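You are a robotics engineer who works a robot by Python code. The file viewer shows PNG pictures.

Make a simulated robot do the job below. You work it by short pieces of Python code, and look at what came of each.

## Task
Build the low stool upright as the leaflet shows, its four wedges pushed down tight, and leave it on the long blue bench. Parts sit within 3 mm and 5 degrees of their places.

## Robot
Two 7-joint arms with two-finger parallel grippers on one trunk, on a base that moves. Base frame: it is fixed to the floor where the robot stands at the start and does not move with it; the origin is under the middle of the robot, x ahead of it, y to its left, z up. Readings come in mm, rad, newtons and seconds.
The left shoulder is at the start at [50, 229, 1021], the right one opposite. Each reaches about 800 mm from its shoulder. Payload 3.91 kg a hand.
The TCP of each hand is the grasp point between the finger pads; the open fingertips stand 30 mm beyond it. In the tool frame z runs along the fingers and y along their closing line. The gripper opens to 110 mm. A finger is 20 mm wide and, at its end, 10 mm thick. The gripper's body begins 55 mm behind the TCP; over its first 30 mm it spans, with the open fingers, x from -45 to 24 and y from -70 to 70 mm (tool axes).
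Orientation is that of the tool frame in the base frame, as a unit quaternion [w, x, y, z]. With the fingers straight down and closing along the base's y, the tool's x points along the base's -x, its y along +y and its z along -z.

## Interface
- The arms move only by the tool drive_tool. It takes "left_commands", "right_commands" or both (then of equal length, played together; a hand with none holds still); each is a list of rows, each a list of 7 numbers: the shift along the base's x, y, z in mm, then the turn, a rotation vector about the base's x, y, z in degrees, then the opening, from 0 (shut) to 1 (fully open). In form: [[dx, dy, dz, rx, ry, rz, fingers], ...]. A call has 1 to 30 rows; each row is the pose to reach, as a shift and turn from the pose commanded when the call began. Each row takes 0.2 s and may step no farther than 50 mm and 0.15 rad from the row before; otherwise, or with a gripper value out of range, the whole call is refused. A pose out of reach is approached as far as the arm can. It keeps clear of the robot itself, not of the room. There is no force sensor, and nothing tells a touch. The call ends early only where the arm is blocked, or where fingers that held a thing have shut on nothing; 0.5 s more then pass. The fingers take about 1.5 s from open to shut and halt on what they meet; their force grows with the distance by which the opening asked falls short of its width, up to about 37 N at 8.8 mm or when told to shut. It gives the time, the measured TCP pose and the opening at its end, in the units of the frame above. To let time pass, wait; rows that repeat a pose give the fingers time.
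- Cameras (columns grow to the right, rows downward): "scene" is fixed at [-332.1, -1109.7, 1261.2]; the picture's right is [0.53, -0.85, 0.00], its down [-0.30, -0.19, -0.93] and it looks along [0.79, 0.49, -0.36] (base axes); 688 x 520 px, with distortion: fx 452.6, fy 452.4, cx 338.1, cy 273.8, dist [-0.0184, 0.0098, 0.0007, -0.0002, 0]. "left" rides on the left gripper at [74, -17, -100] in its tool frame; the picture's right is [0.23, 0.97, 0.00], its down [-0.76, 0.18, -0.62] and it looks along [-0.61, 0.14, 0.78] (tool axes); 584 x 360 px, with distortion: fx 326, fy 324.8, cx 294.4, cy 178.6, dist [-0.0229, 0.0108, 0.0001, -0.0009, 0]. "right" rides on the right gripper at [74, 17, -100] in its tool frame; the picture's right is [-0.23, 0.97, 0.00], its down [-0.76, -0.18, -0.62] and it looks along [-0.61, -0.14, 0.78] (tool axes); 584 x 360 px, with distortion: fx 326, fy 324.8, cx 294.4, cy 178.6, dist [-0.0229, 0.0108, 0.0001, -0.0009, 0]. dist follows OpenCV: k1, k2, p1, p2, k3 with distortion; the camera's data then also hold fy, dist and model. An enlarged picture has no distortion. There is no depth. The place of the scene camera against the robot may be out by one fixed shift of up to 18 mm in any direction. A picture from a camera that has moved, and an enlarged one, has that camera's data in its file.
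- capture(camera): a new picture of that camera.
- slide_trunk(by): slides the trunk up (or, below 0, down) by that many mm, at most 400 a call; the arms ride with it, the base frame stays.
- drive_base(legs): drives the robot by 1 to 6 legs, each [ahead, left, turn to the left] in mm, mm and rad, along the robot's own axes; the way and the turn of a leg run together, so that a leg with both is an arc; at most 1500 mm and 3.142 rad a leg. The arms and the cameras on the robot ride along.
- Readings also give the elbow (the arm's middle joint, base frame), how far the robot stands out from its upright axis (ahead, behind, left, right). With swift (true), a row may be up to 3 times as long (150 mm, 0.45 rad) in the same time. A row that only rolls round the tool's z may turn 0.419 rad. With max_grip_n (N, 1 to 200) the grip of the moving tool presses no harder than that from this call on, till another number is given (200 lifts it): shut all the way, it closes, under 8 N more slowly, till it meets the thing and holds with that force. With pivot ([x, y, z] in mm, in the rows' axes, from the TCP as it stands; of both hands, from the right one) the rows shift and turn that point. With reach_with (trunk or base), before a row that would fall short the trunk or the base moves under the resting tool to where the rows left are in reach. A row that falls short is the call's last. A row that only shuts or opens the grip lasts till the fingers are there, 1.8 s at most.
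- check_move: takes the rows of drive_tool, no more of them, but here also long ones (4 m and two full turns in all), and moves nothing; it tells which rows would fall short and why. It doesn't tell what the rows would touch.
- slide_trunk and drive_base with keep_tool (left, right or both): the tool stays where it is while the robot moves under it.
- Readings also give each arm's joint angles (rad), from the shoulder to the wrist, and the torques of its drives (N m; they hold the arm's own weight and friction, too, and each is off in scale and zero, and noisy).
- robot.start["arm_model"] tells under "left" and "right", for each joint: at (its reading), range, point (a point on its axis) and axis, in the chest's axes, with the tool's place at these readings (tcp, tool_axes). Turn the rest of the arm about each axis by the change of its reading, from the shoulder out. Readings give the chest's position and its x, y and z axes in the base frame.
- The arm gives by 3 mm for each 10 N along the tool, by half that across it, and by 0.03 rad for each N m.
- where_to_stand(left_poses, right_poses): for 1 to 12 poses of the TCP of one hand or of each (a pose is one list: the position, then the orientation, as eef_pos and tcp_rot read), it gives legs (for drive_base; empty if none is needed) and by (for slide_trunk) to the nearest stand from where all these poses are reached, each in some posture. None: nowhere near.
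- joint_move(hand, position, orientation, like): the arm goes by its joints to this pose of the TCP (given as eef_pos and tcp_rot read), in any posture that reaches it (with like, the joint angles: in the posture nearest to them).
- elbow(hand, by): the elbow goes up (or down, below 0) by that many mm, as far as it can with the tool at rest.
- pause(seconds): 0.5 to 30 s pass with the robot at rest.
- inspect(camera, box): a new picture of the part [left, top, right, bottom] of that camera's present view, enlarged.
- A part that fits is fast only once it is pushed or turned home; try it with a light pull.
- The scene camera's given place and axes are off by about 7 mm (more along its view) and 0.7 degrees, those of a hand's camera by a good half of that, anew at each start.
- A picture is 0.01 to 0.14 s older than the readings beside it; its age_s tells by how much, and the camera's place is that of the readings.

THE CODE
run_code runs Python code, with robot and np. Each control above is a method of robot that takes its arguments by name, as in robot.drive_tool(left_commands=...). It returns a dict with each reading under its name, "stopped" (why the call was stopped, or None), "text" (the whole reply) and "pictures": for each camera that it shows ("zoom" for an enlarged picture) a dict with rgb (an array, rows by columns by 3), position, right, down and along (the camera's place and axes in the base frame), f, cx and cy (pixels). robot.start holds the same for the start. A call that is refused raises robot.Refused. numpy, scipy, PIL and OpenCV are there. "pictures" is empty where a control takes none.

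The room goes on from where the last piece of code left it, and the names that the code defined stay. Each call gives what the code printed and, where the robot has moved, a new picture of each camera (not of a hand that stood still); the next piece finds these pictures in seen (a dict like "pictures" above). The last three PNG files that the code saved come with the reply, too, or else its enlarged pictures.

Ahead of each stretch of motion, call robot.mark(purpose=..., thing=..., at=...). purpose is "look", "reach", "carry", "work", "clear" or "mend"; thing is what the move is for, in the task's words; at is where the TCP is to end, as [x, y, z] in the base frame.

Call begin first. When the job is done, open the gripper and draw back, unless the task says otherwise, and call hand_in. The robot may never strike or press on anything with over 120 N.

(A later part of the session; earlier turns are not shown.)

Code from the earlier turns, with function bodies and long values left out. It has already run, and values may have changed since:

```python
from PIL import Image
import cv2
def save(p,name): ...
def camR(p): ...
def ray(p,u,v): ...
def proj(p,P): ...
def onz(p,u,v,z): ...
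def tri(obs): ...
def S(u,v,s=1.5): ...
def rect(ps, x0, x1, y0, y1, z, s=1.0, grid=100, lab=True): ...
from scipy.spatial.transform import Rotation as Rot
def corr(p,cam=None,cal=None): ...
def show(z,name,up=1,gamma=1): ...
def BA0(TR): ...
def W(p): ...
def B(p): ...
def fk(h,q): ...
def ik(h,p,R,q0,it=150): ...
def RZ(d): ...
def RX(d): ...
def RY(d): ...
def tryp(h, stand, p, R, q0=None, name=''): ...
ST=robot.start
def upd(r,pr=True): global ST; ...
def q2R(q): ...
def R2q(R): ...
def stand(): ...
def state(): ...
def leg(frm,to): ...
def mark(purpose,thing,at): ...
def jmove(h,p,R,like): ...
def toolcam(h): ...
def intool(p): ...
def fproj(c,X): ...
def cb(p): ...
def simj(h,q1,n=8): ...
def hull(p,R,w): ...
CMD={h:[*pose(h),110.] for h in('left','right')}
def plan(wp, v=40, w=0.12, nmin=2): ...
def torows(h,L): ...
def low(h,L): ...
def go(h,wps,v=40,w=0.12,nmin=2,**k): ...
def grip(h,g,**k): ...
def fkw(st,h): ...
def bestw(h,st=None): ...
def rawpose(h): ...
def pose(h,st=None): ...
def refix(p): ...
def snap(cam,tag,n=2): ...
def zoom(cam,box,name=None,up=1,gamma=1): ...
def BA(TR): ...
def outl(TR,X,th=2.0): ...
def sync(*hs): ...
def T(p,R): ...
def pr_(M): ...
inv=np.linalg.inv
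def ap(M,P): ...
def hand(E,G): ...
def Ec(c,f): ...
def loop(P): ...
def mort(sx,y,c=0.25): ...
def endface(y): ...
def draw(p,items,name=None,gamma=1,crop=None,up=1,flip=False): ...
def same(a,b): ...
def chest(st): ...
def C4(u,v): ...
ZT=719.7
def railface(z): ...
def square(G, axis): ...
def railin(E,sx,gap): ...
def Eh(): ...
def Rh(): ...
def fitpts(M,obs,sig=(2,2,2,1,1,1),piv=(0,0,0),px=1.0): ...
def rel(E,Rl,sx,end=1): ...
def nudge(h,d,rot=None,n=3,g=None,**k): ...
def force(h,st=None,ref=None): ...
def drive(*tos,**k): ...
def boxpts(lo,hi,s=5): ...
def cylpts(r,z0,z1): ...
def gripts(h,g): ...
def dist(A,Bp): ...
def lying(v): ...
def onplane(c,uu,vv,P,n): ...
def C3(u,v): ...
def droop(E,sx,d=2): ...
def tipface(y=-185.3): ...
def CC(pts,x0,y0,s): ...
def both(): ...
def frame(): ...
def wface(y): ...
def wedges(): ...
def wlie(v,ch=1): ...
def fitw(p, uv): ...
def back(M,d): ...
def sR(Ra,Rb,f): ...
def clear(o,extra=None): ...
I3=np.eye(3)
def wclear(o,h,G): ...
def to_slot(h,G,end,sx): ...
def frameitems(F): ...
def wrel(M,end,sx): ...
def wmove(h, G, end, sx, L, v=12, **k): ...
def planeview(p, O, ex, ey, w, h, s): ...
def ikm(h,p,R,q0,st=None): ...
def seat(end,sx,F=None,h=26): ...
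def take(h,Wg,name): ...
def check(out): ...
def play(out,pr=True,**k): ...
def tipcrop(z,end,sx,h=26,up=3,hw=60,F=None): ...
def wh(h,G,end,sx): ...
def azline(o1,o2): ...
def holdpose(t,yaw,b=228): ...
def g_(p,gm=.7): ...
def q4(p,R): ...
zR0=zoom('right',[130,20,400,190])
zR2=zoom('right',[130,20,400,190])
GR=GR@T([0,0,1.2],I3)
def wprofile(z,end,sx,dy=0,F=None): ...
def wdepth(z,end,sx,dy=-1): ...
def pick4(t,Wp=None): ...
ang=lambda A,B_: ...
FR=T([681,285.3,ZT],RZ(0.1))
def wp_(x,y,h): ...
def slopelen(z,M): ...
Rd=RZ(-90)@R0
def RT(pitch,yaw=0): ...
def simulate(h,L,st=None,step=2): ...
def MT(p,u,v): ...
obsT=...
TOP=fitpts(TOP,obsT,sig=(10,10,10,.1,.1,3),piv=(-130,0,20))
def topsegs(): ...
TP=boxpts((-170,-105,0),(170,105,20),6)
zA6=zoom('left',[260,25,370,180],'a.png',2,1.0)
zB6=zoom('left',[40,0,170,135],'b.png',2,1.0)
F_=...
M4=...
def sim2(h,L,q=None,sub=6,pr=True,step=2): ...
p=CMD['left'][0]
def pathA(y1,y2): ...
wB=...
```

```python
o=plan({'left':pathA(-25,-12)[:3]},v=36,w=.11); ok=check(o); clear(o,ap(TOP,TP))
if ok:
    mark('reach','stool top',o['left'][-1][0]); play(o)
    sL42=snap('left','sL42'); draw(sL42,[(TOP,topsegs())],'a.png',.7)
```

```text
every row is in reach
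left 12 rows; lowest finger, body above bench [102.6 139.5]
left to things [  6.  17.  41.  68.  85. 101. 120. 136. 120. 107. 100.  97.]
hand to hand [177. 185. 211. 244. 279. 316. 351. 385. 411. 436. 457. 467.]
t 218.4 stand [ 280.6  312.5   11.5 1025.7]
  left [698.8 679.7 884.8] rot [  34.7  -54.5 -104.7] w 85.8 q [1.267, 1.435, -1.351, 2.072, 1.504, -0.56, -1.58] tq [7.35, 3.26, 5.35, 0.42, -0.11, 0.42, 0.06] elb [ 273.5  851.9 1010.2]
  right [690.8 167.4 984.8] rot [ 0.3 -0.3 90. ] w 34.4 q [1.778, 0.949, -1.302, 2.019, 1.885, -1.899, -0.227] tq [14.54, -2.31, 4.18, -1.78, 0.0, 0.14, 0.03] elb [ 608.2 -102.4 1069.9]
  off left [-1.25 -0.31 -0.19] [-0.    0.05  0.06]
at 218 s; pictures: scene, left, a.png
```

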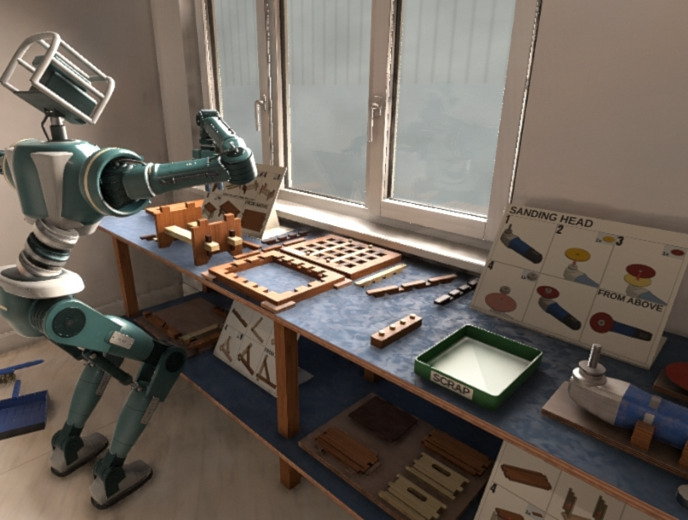

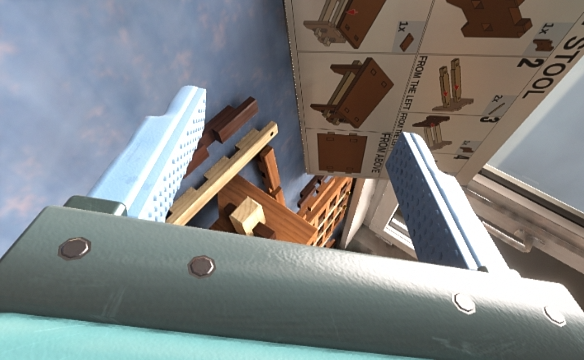

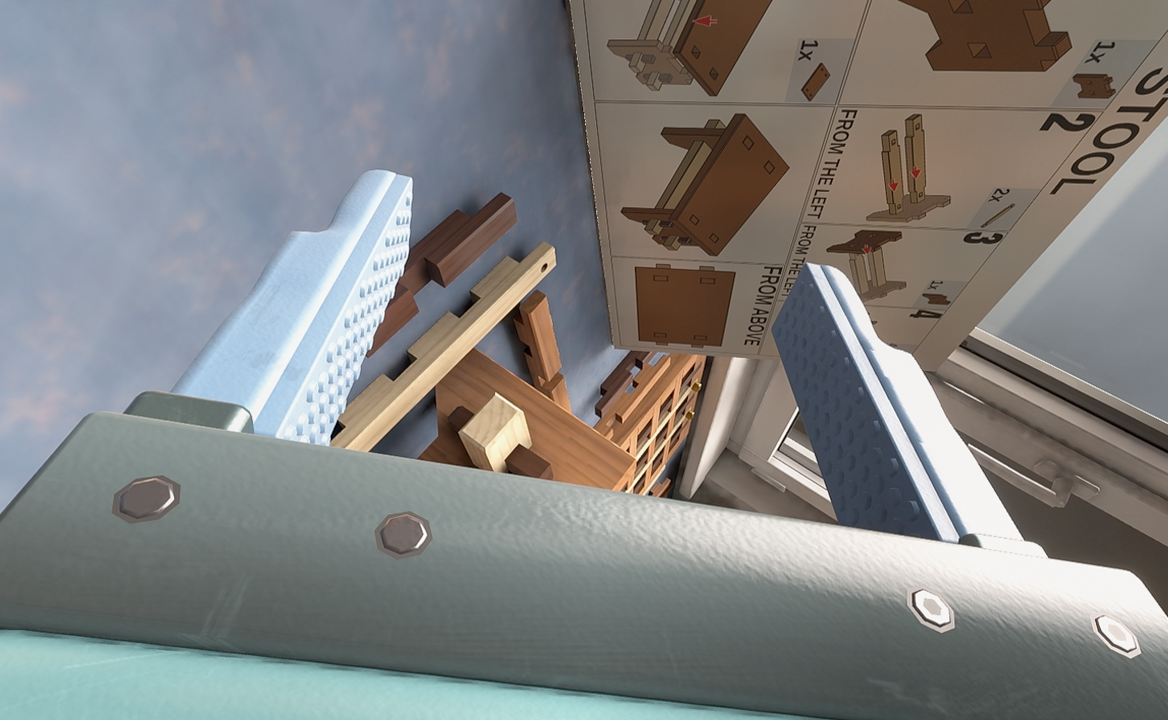

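```python
zW=zoom('left',[212,188,288,244]); draw(zW,[(seat(1,1,h=23.5),wedges())],'a.png',.7,None,2)
print(*wdepth(zW,1,1,-0.5))
zF1=zoom('left',[305,85,370,130]); Image.fromarray(np.rot90(cv2.resize(((np.asarray(zF1['rgb'])/255.)**.7*255).astype(np.uint8),None,fx=2,fy=2,interpolation=cv2.INTER_CUBIC))).save('b.png')
zF2=zoom('left',[298,8,363,53]); Image.fromarray(np.rot90(cv2.resize(((np.asarray(zF2['rgb'])/255.)**.7*255).astype(np.uint8),None,fx=2,fy=2,interpolation=cv2.INTER_CUBIC))).save('c.png')
```

```text
23.55 23.45 69.1 2.2 -26.2
at 218 s; pictures: a.png, b.png, c.png
```

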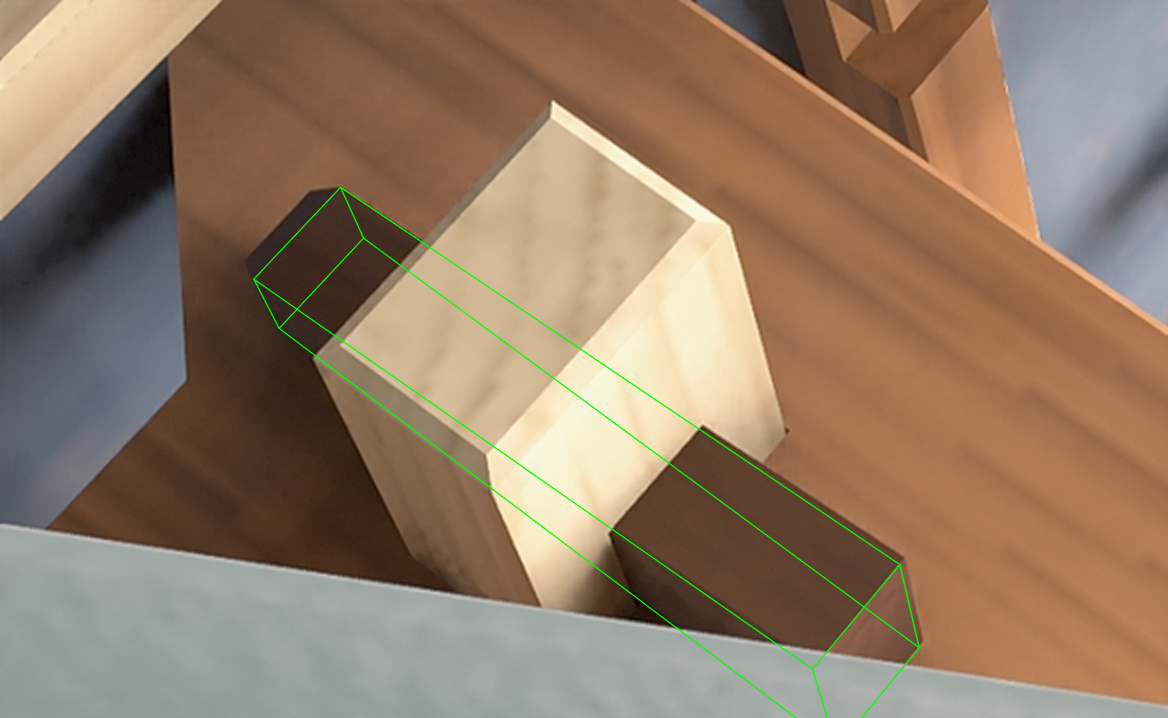

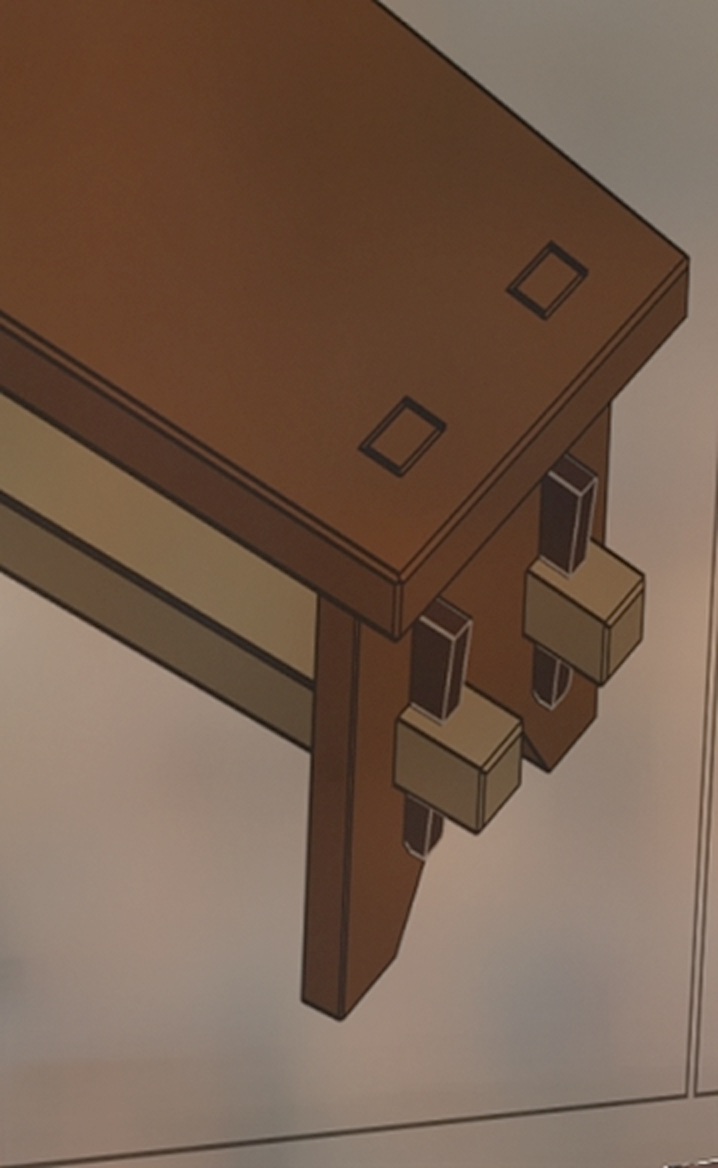

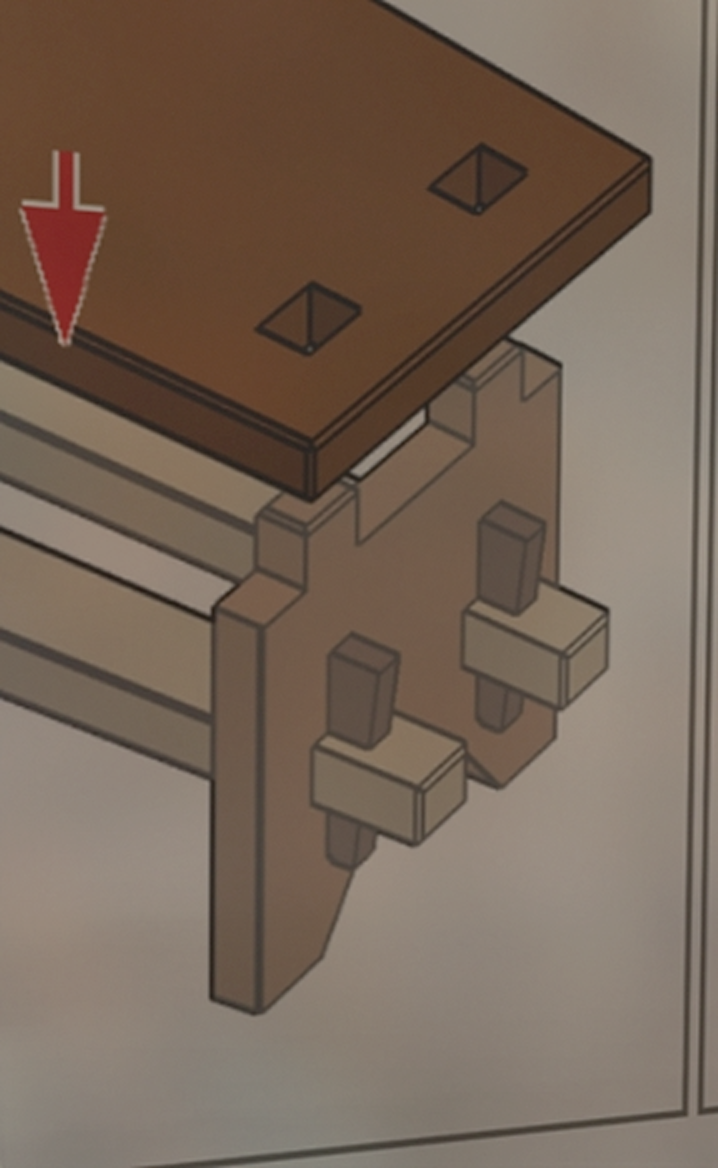

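```python
imF=np.rot90(cv2.resize(((np.asarray(zF1['rgb'])/255.)**.55*255).astype(np.uint8),None,fx=2,fy=2,interpolation=cv2.INTER_CUBIC)).copy()
KP=[((-104.3,169.3,130),(398,639)),((104.3,169.3,130),(686,316)),((-65.25,119.75,150),(360,447)),((-34.75,119.75,150),(406,397)),((-34.75,140.25,150),(445,426)),((-65.25,140.25,150),(401,475)),
((34.75,119.75,150),(507,290)),((65.25,119.75,150),(552,242)),((65.25,140.25,150),(588,271)),((34.75,140.25,150),(545,319)),((-90,120,0),(303,1000)),((-90,140,0),(341,1020)),((-55,140,0),(397,955)),((55,140,0),(549,771)),((90,140,0),(596,716)),
((-60,140,75),(397,720)),((-60,140,55),(395,785)),((30,140,75),(526,571)),((30,140,55),(525,634))]
def dlt(KP):
    A=[];b=[]
    for P,(u,v) in KP:
        P=np.array(P,float);A+=[np.r_[P,1,0,0,0,0,-u*P],np.r_[0,0,0,0,P,1,-v*P]];b+=[u,v]
    return np.r_[np.linalg.lstsq(np.array(A),np.array(b,float),rcond=None)[0],1].reshape(3,4)
def pj(Pm,P): x=np.c_[np.atleast_2d(P),np.ones(len(np.atleast_2d(P)))]@Pm.T; return x[:,:2]/x[:,2:]
Pm=dlt(KP); print((pj(Pm,[k[0] for k in KP])-[k[1] for k in KP]).T)
def leafover(im,Pm,h,crop,up=3):
    x0,y0,x1,y1=crop;o=cv2.resize(im[y0:y1,x0:x1],None,fx=up,fy=up,interpolation=cv2.INTER_CUBIC)
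    if h:
      for M,segs in [(seat(1,sx,np.eye(4),h),wedges()) for sx in(-1,1)]+[(T([45*sx,0,65],I3),railface(z)) for sx in(-1,1) for z in(10,)]:
        for a,b in segs:
            uv=((pj(Pm,ap(M,[a,b]))-[x0,y0]+.5)*up-.5)*16; cv2.line(o,tuple(int(x) for x in uv[0]),tuple(int(x) for x in uv[1]),(0,255,0),1,cv2.LINE_AA,4)
    return o
Image.fromarray(np.hstack([leafover(imF,Pm,h,(380,430,660,880)) for h in(0,26)])).save('a.png')
```

```text
[[-0.7 -0.1 -0.3 -0.1  1.1 -0.1  0.7 -1.1 -0.3  0.5 -0.4  2.  -2.3  0.5  0.4  0.7 -0.1  0.7 -1.3]
 [ 1.8  0.4  0.7  1.3 -1.1 -1.  -0.6  1.3  0.1 -2.   0.7 -1.6  1.5  0.3 -0.8 -1.9 -0.4 -0.2  1.7]]
at 218 s; pictures: a.png
```

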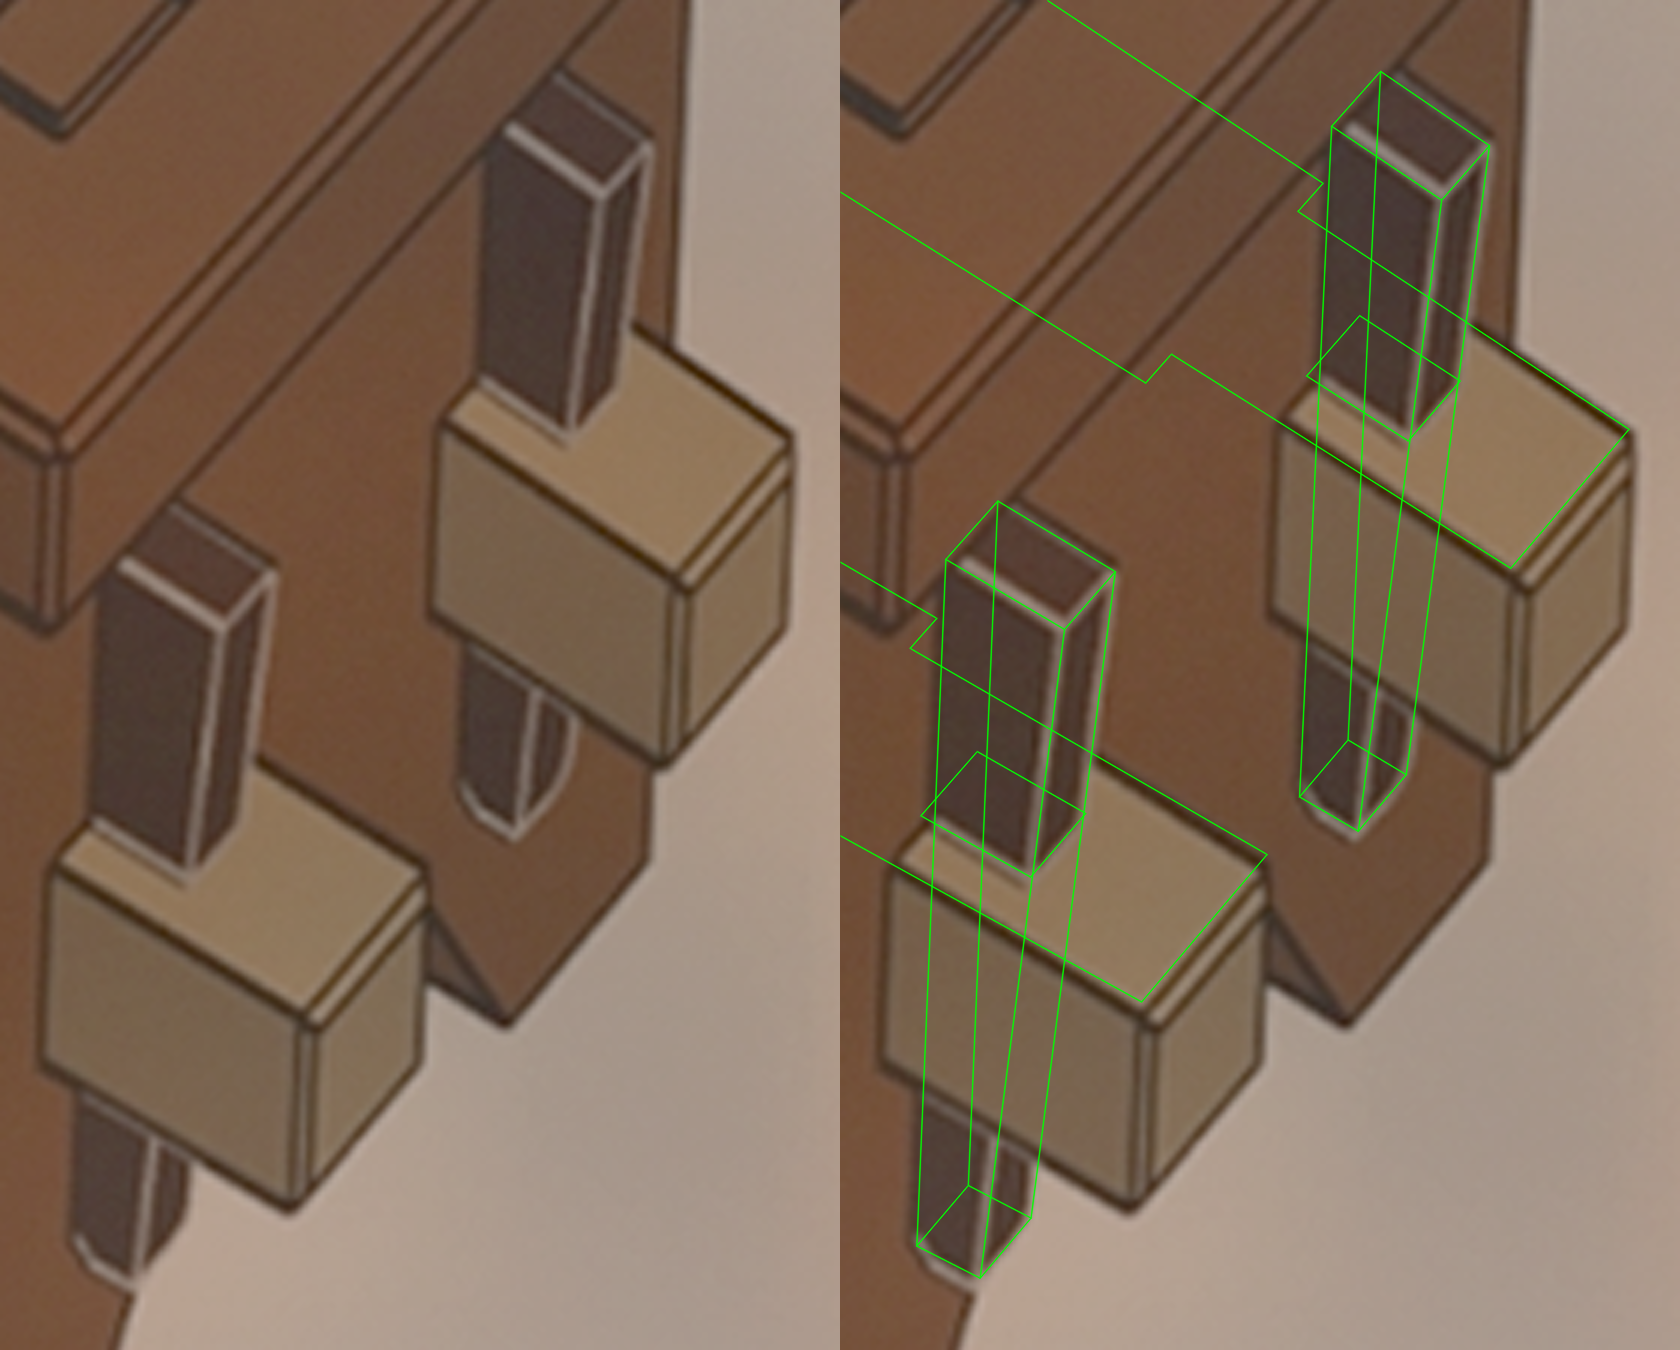

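```python
def wnow():
    z=zoom('scene',[190,215,250,260]); print('t',ST['time'],*wdepth(z,-1,1),'|',*wdepth(z,-1,-1,-2)); return z
wnow()
pG,RG=np.array([676,803,ZT+80.]),RT(4)
m,qG,pts=ikm('left',pG,RG,[0.75,1.5,-1.4,1.9,1.7,0.5,-1.9]); print(m,qG.round(2),pts[3])
st=stand();C_=RZ(st[2]);c0=np.array([st[0],st[1],st[3]]);q0=np.array(ST['left_joint angles'])
def fkb(h,q): P,Q,_,_=fk(h,q); return C_@P+c0,C_@Q
pa,Ra=fkb('left',q0); dp=CMD['left'][0]-pa; print(dp)
wps=[]
for f in(.2,.4,.6,.8,1):
    P,Q=fkb('left',q0+(qG-q0)*f); wps.append((P+dp*(1-f),Q,min(110,85+40*f))); print(wps[-1][0],Q[:,2],(q0+(qG-q0)*f)[5])
wps[-1]=(pG,RG,110)
o=plan({'left':wps},v=30,w=.09); ok=check(o); clear(o,ap(TOP,TP)); sim2('left',o['left'],step=1); print(low('left',o['left']).T)
```

```text
t 218.4 23.65 23.4 69.25 2.35 -25.6 | 24.35 24.1 69.25 2.35 -25.65
0.6235171183842318 [ 0.7  1.5 -1.4  1.9  1.8  0.6 -2. ] [251.8 854.1 993.7]
[-2.5 -3.5 -0.3]
[707.6 687.6 868. ] [ 0.8 -0.4 -0.5] -0.32440273763843386
[710.7 704.9 851.4] [ 0.9 -0.3 -0.3] -0.08880547527686766
[707.6 731.2 834.4] [ 0.9 -0.3 -0.2] 0.14679178708469842
[696.6 764.7 816.8] [ 1.  -0.1 -0.2] 0.38238904944626473
[676.  803.  799.7] [ 1.  -0.  -0.1] 0.6179863118078308
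every row is in reach
left 10 rows; lowest finger, body above bench [11. 14.]
left to things [90. 79. 65. 54. 47. 44. 46. 52. 60. 64.]
hand to hand [471. 481. 493. 509. 529. 550. 571. 588. 600. 606.]
0 [702. 681. 881.] dq 0.06 [1.25, 1.44, -1.36, 2.08, 1.48, -0.5, -1.56] elb [ 279.  857. 1011.]
1 [706. 685. 872.] dq 0.12 [1.2, 1.45, -1.39, 2.06, 1.5, -0.38, -1.6] elb [ 277.  857. 1008.]
2 [709. 693. 861.] dq 0.16 [1.15, 1.46, -1.42, 2.04, 1.5, -0.22, -1.61] elb [ 273.  857. 1006.]
3 [711. 706. 850.] dq 0.16 [1.1, 1.46, -1.45, 2.01, 1.49, -0.06, -1.62] elb [ 270.  856. 1004.]
4 [709. 722. 840.] dq 0.30 [0.91, 1.47, -1.32, 1.98, 1.76, 0.07, -1.92] elb [265. 856. 998.]
5 [706. 740. 829.] dq 0.14 [0.87, 1.47, -1.35, 1.96, 1.72, 0.21, -1.89] elb [262. 855. 997.]
6 [699. 760. 819.] dq 0.14 [0.82, 1.48, -1.38, 1.94, 1.72, 0.35, -1.91] elb [259. 855. 996.]
7 [690. 779. 810.] dq 0.13 [0.78, 1.49, -1.41, 1.92, 1.75, 0.48, -1.95] elb [256. 855. 996.]
8 [681. 795. 803.] dq 0.10 [0.75, 1.49, -1.43, 1.9, 1.76, 0.58, -1.98] elb [254. 855. 995.]
9 [676. 803. 800.] dq 0.05 [0.74, 1.49, -1.44, 1.89, 1.77, 0.62, -1.99] elb [253. 854. 995.]
[[ 99.7  89.   75.7  63.   50.6  39.6  30.3  21.2  14.3  11. ]
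 [132.1 117.6  99.6  82.5  66.8  52.2  38.6  26.7  18.2  14. ]]
at 218 s; pictures: scene, 1229_zoom.png
```

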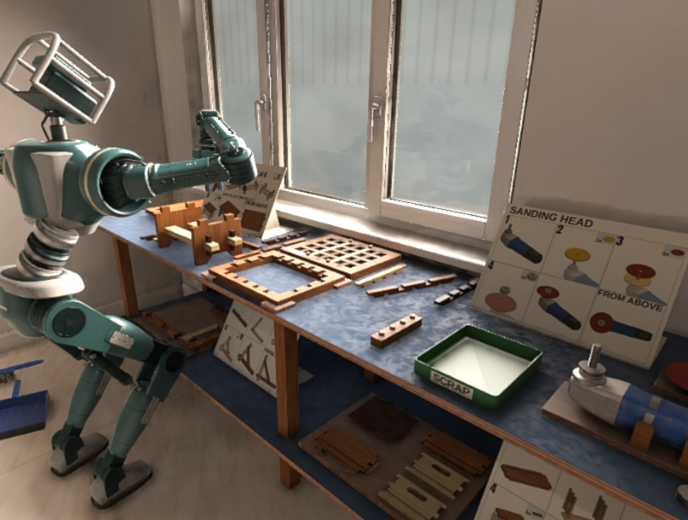

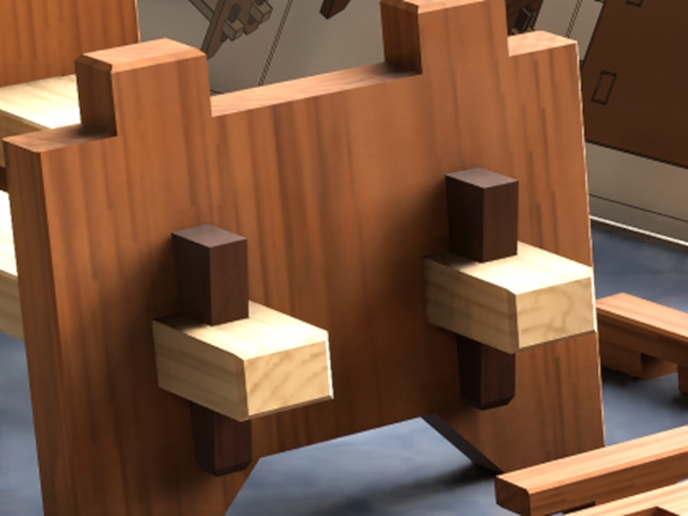

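```python
mark('reach','stool top',pG); play(o)
sL43=snap('left','sL43'); im=draw(sL43,[(TOP,topsegs())],None,.6); Image.fromarray(np.rot90(im)).save('a.png')
```

```text
t 221.3 stand [ 280.6  312.5   11.5 1025.7]
  left [677.3 802.9 797.5] rot [ 66.4 -66.3 -71.1] w 109.5 q [0.841, 1.48, -1.536, 1.862, 1.756, 0.621, -1.96] tq [6.19, 8.6, 4.82, 1.32, -0.25, 0.53, -0.02] elb [251.8 849.6 994. ]
  right [690.8 167.4 984.7] rot [ 0.3 -0.3 90. ] w 34.4 q [1.778, 0.949, -1.302, 2.019, 1.885, -1.899, -0.227] tq [14.4, -2.0, 4.21, -1.82, 0.01, 0.14, 0.07] elb [ 608.2 -102.4 1069.9]
  off left [ 1.29 -0.06 -2.22] [ 0.01 -0.04  0.01]
at 221 s; pictures: scene, left, a.png
```

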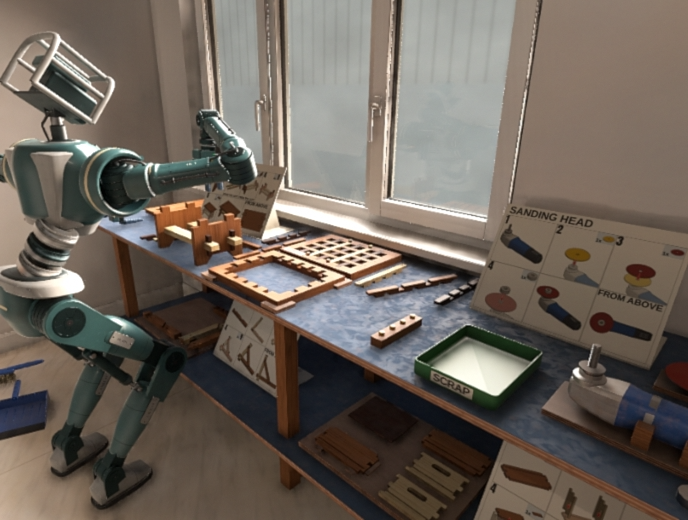

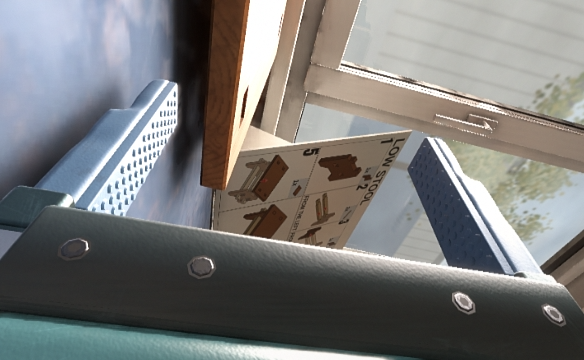

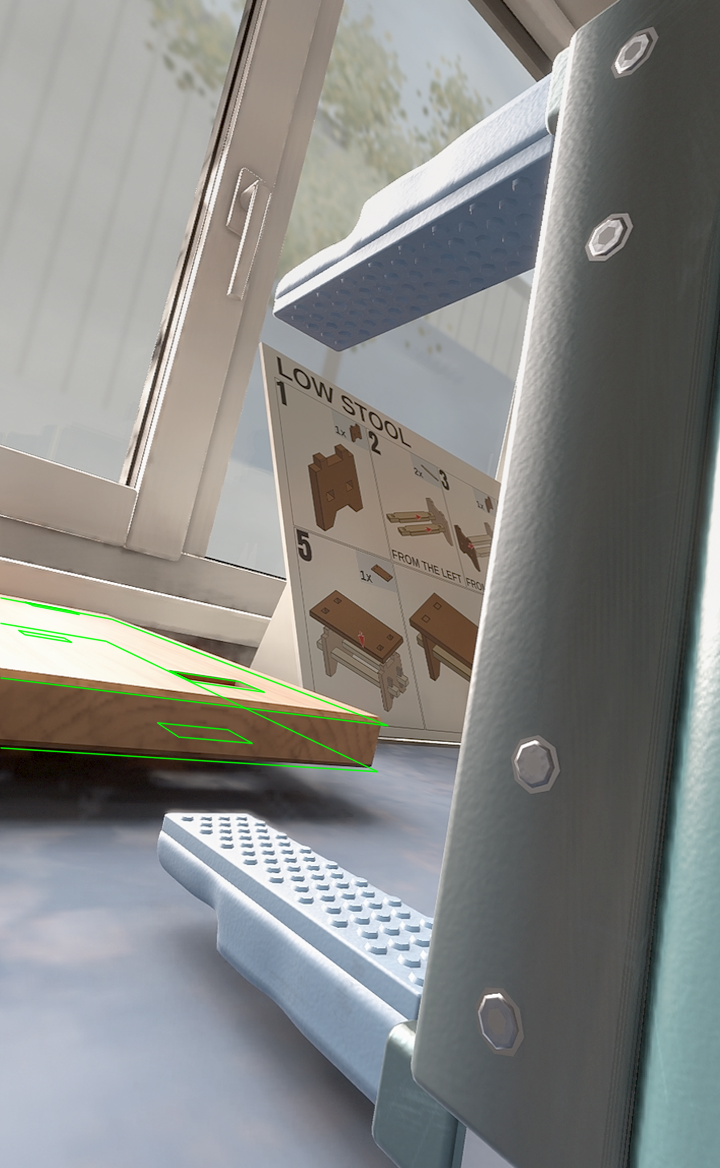

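```python
zG=zoom('left',[150,0,270,200]); im=draw(zG,[(TOP,topsegs())],None,.45,None,3); Image.fromarray(np.rot90(im)).save('a.png')
zG2=zoom('left',[178,20,212,110]); im=draw(zG2,[],None,.4,None,3); Image.fromarray(np.rot90(im)).save('b.png')
zs8=zoom('scene',[100,185,170,238]); draw(zs8,[(TOP,topsegs())],'c.png',.6,None,2);
```

```text
at 221 s; pictures: a.png, b.png, c.png
```

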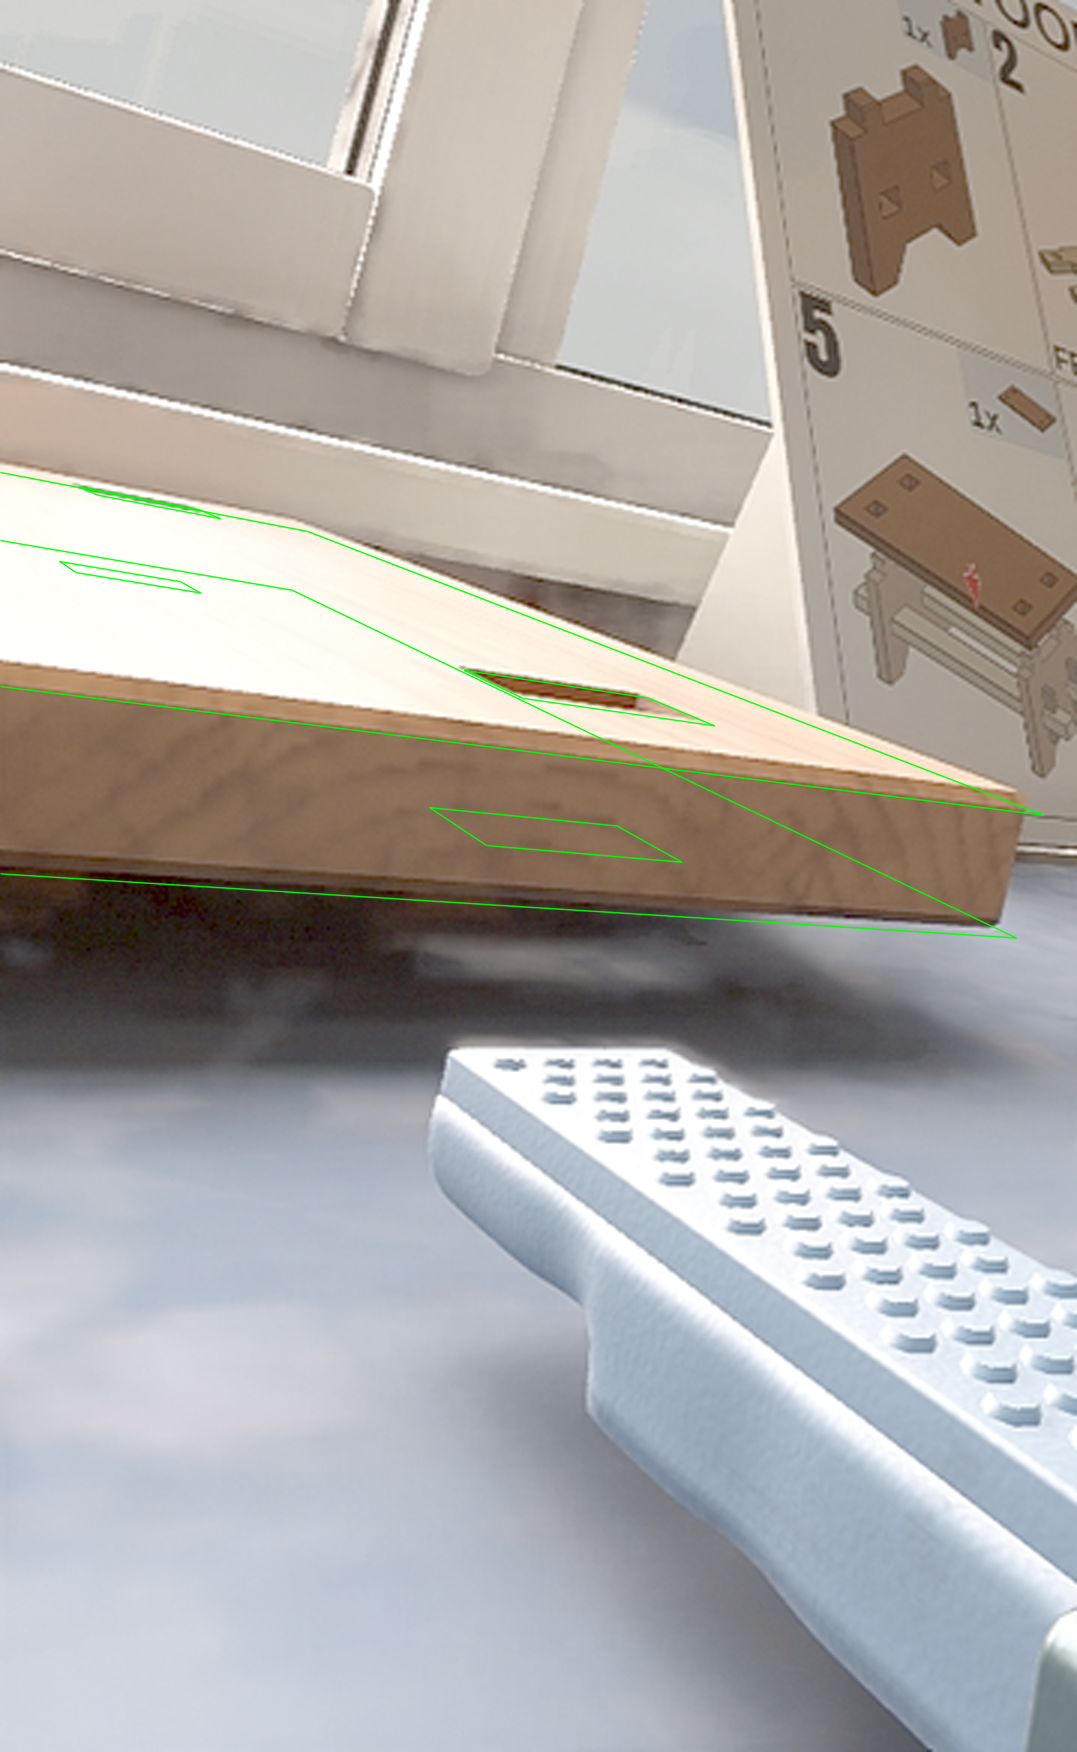

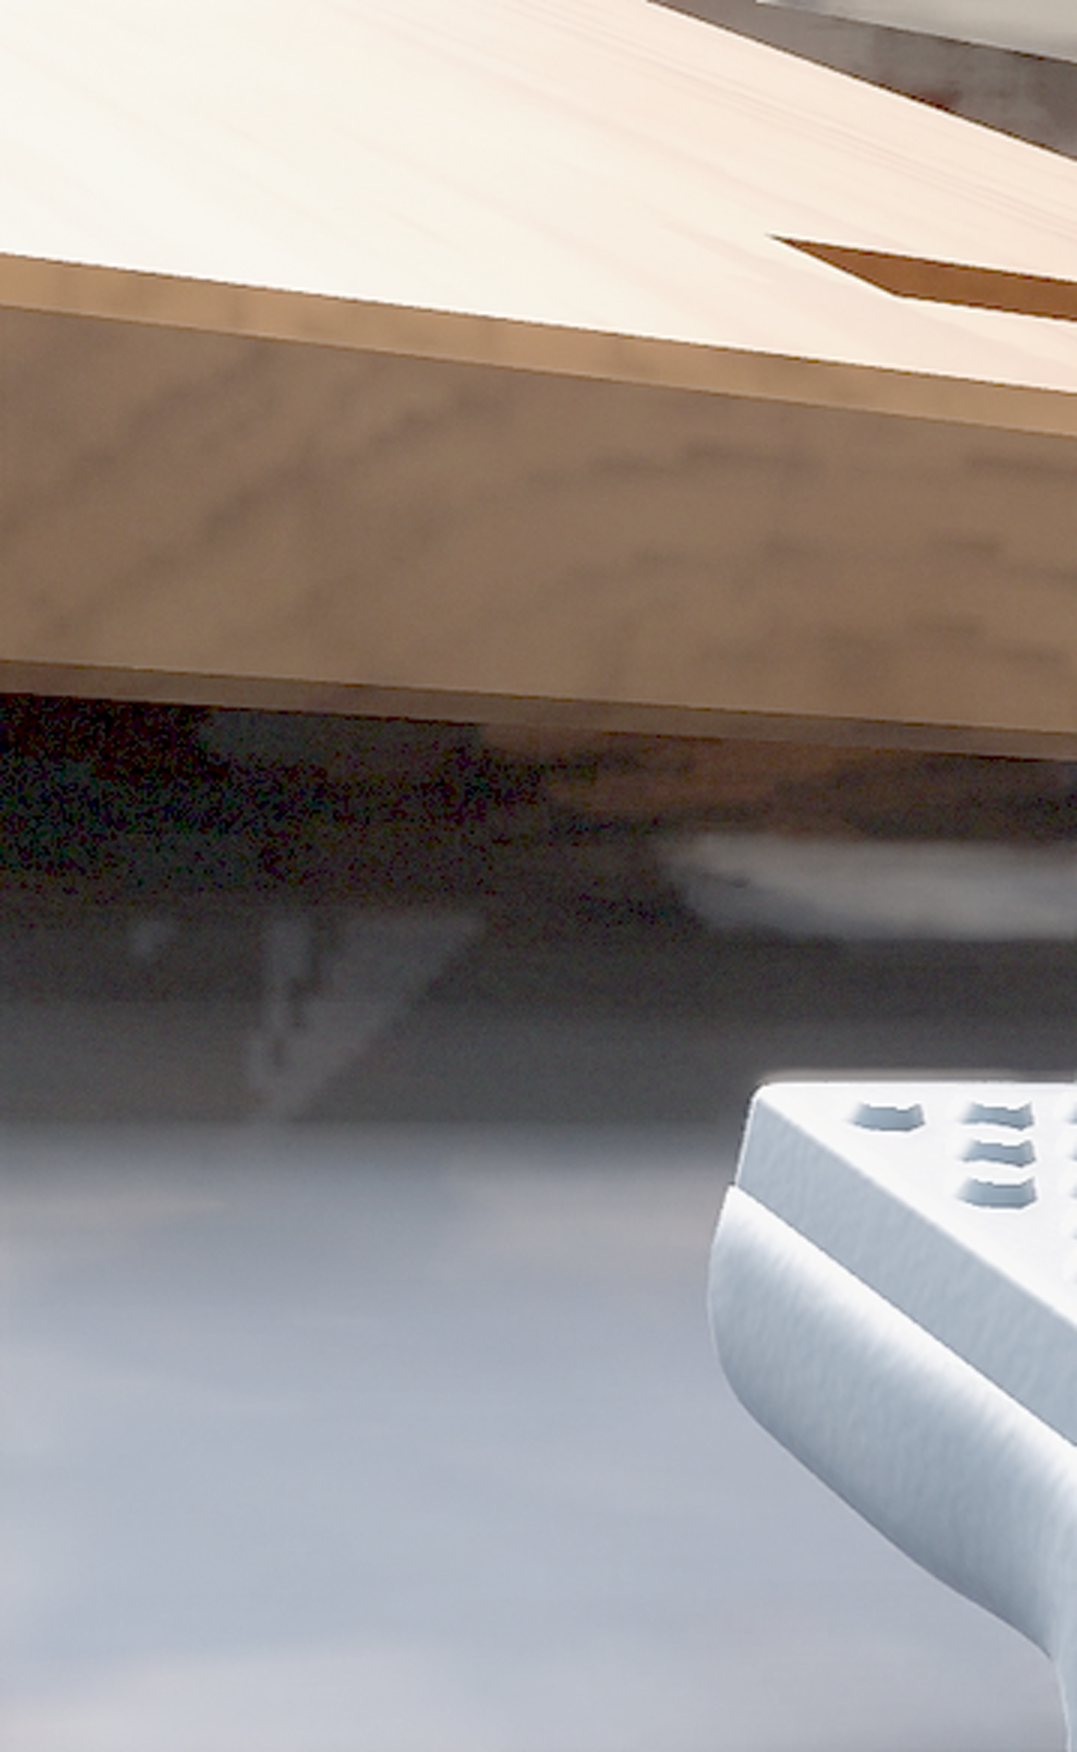

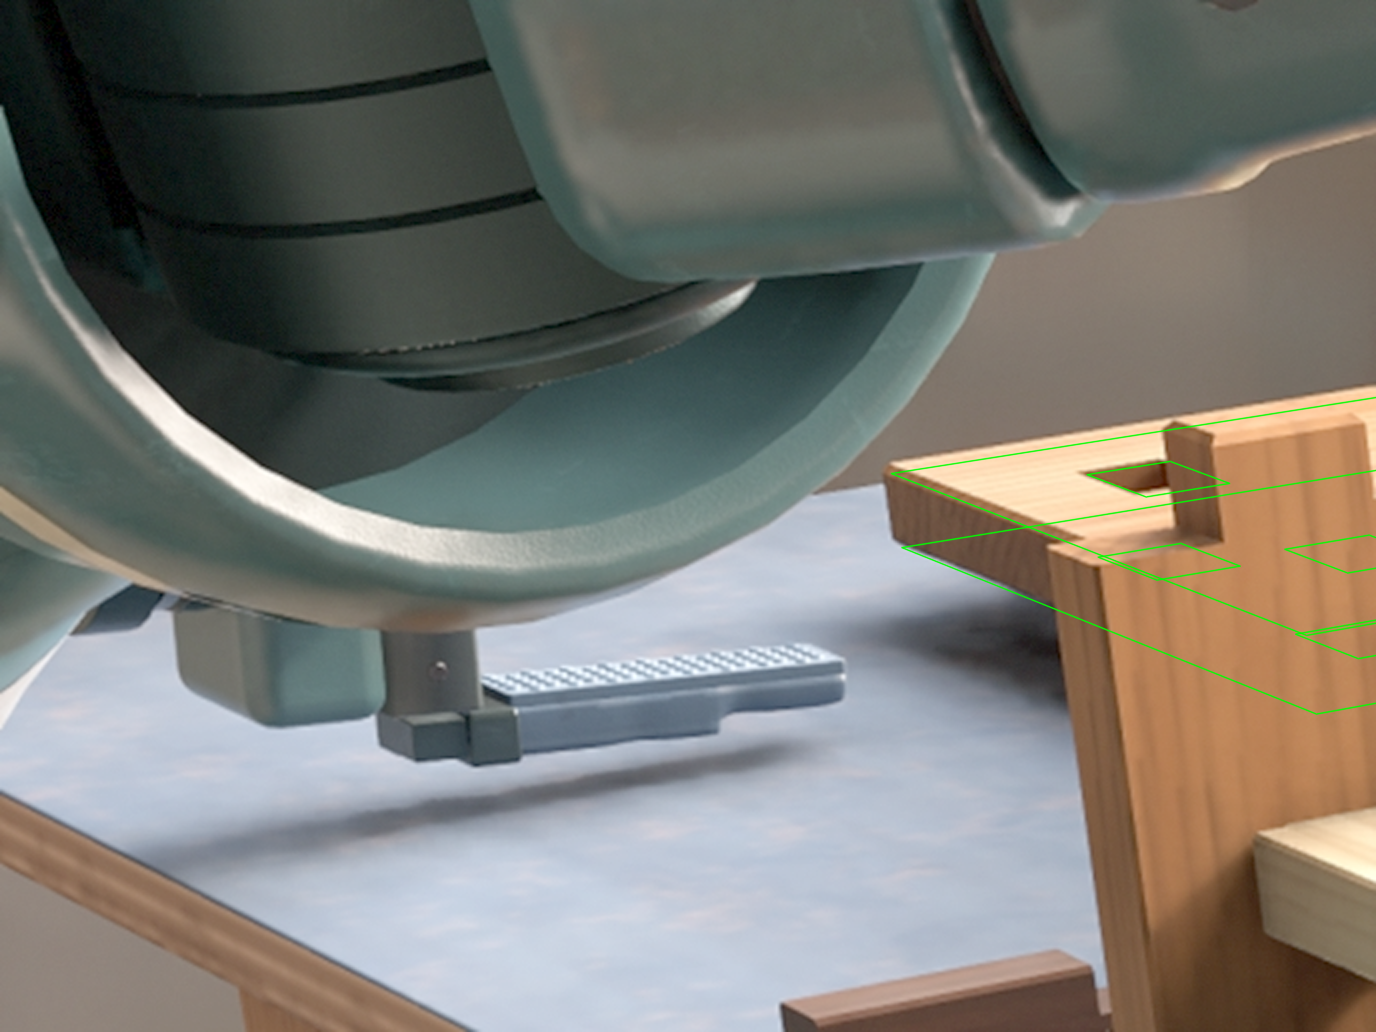

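```python
def RS(z,x,y,s): return S(z['rgb'].shape[1]*s-1-y,x,s)
Mt=T(*pose('left'))
def onplane(z,uv,M,ax,val):
    o_,d=ray(cb(z),*uv); o_=ap(inv(M),o_); d=M[:3,:3].T@d; return o_+d*(val-o_[ax])/d[ax]
for nm,xy in dict(padtip=(453,1050),padlow=(440,1097),outer1=(500,1250),stepTop=(585,1305),stepBot=(588,1408),k1=(660,1485),k2=(745,1550),k3=(830,1650),k4=(930,1750),pad2=(760,1280),pad3=(1076,1515)).items(): print(nm,onplane(zG,RS(zG,*xy,3),Mt,0,10))
print('base',onplane(sL43,RS(sL43,372,1140,1),Mt,0,12),'body',onplane(sL43,RS(sL43,413,1080,1),Mt,0,24))
TOP=fitpts(TOP,obsT+[(zG2,[(-119.75,-34.75,20),(-140.25,-34.75,20)],[RS(zG2,768,235,3),RS(zG2,895,294,3)]),(zG,[(-119.75,-65.25,20)],[RS(zG,640,694,3)])],sig=(10,10,10,.05,.05,3),piv=(-130,0,20)); print(TOP[:3,3],np.degrees(np.arctan2(TOP[1,0],TOP[0,0])))
for y,xv in((253,-168),(305,-170),(660,-170),(692,-168)): print(onplane(zG2,RS(zG2,2,y,3),TOP,0,xv))
print('seen under to',onz(cb(zG2),*RS(zG2,2,695,3),ZT),onz(cb(zG),*RS(zG,2,876,3),ZT))
```

```text
padtip [ 10.  -55.5  29.3]
padlow [ 10.  -59.1  29.7]
outer1 [ 10.  -65.3  15.8]
stepTop [ 10.  -64.3   3.4]
stepBot [ 10.  -69.4   0.7]
k1 [ 10.  -69.8  -8.5]
k2 [ 10.  -69.  -17.6]
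k3 [ 10.  -69.8 -25.9]
k4 [ 10.  -69.9 -34.2]
pad2 [ 10.  -56.1 -14.4]
pad3 [ 10.  -56.3 -40.9]
base [ 12.  -71.7 -42.2] body [ 24.  -54.5 -56.8]
fit [ 0.57  0.77 -0.1   0.04  0.    0.16] rms px 1.7159837274253416
[936.4 803.5 734.5] -0.16152690533187167
[-168.    23.1   20.3]
[-170.    23.    18.3]
[-170.    19.     2.3]
[-168.    18.     0.3]
seen under to [826.6 805.4 719.7] [821.7 819.5 719.7]
at 221 s; pictures: none, as the robot has not moved
```

```python
LF=np.array([[0,-55,30],[0,-65,30],[0,-69.5,1],[0,-55,-24],[0,-71.7,-42],[0,-71.7,-75]],float)
def lf(): 
    P=ap(T(*pose('left')),LF+[0,55-ST['left_grip_width']/2,0]); print('tip a,b',P[0,:2],'heights: tip inner, tip outer, step outer, pad at 54, base, base back',P[:,2]-ZT)
mark('reach','stool top',[793,804,ZT+71])
go('left',[([715,803.9,ZT+73],RT(3.3),110),([736,803.9,ZT+71.3],RT(3.2),110)],v=20); lf(); ref=ST
zG=zoom('left',[100,0,260,200]); im=draw(zG,[(TOP,topsegs())],None,.55,None,2); Image.fromarray(np.rot90(im)).save('a.png')
zs8=zoom('scene',[118,200,162,233]); draw(zs8,[(TOP,topsegs())],'c.png',.6,None,2);
```

```text
t 222.8 stand [ 280.6  312.5   11.5 1025.9]
  left [736.4 805.4 790.6] rot [ 66.9 -66.9 -70.8] w 109.5 q [0.927, 1.311, -1.541, 1.682, 1.778, 0.555, -1.96] tq [7.05, 7.94, 4.96, 1.36, -0.21, 0.62, 0.02] elb [300.  847.7 967.3]
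  right [690.4 167.5 984.9] rot [ 0.2 -0.2 90.1] w 34.4 q [1.778, 0.949, -1.302, 2.021, 1.885, -1.899, -0.227] tq [13.78, -1.11, 4.17, -1.64, -0.03, 0.18, 0.04] elb [ 608.2 -102.4 1069.9]
  off left [ 0.37  1.53 -0.41] [ 0.02  0.07 -0.05]
tip a,b [763.2 805.4] heights: tip inner, tip outer, step outer, pad at 54, base, base back [14.5  4.5  1.7 17.6  2.   3.8]
at 223 s; pictures: scene, left, a.png, c.png
```

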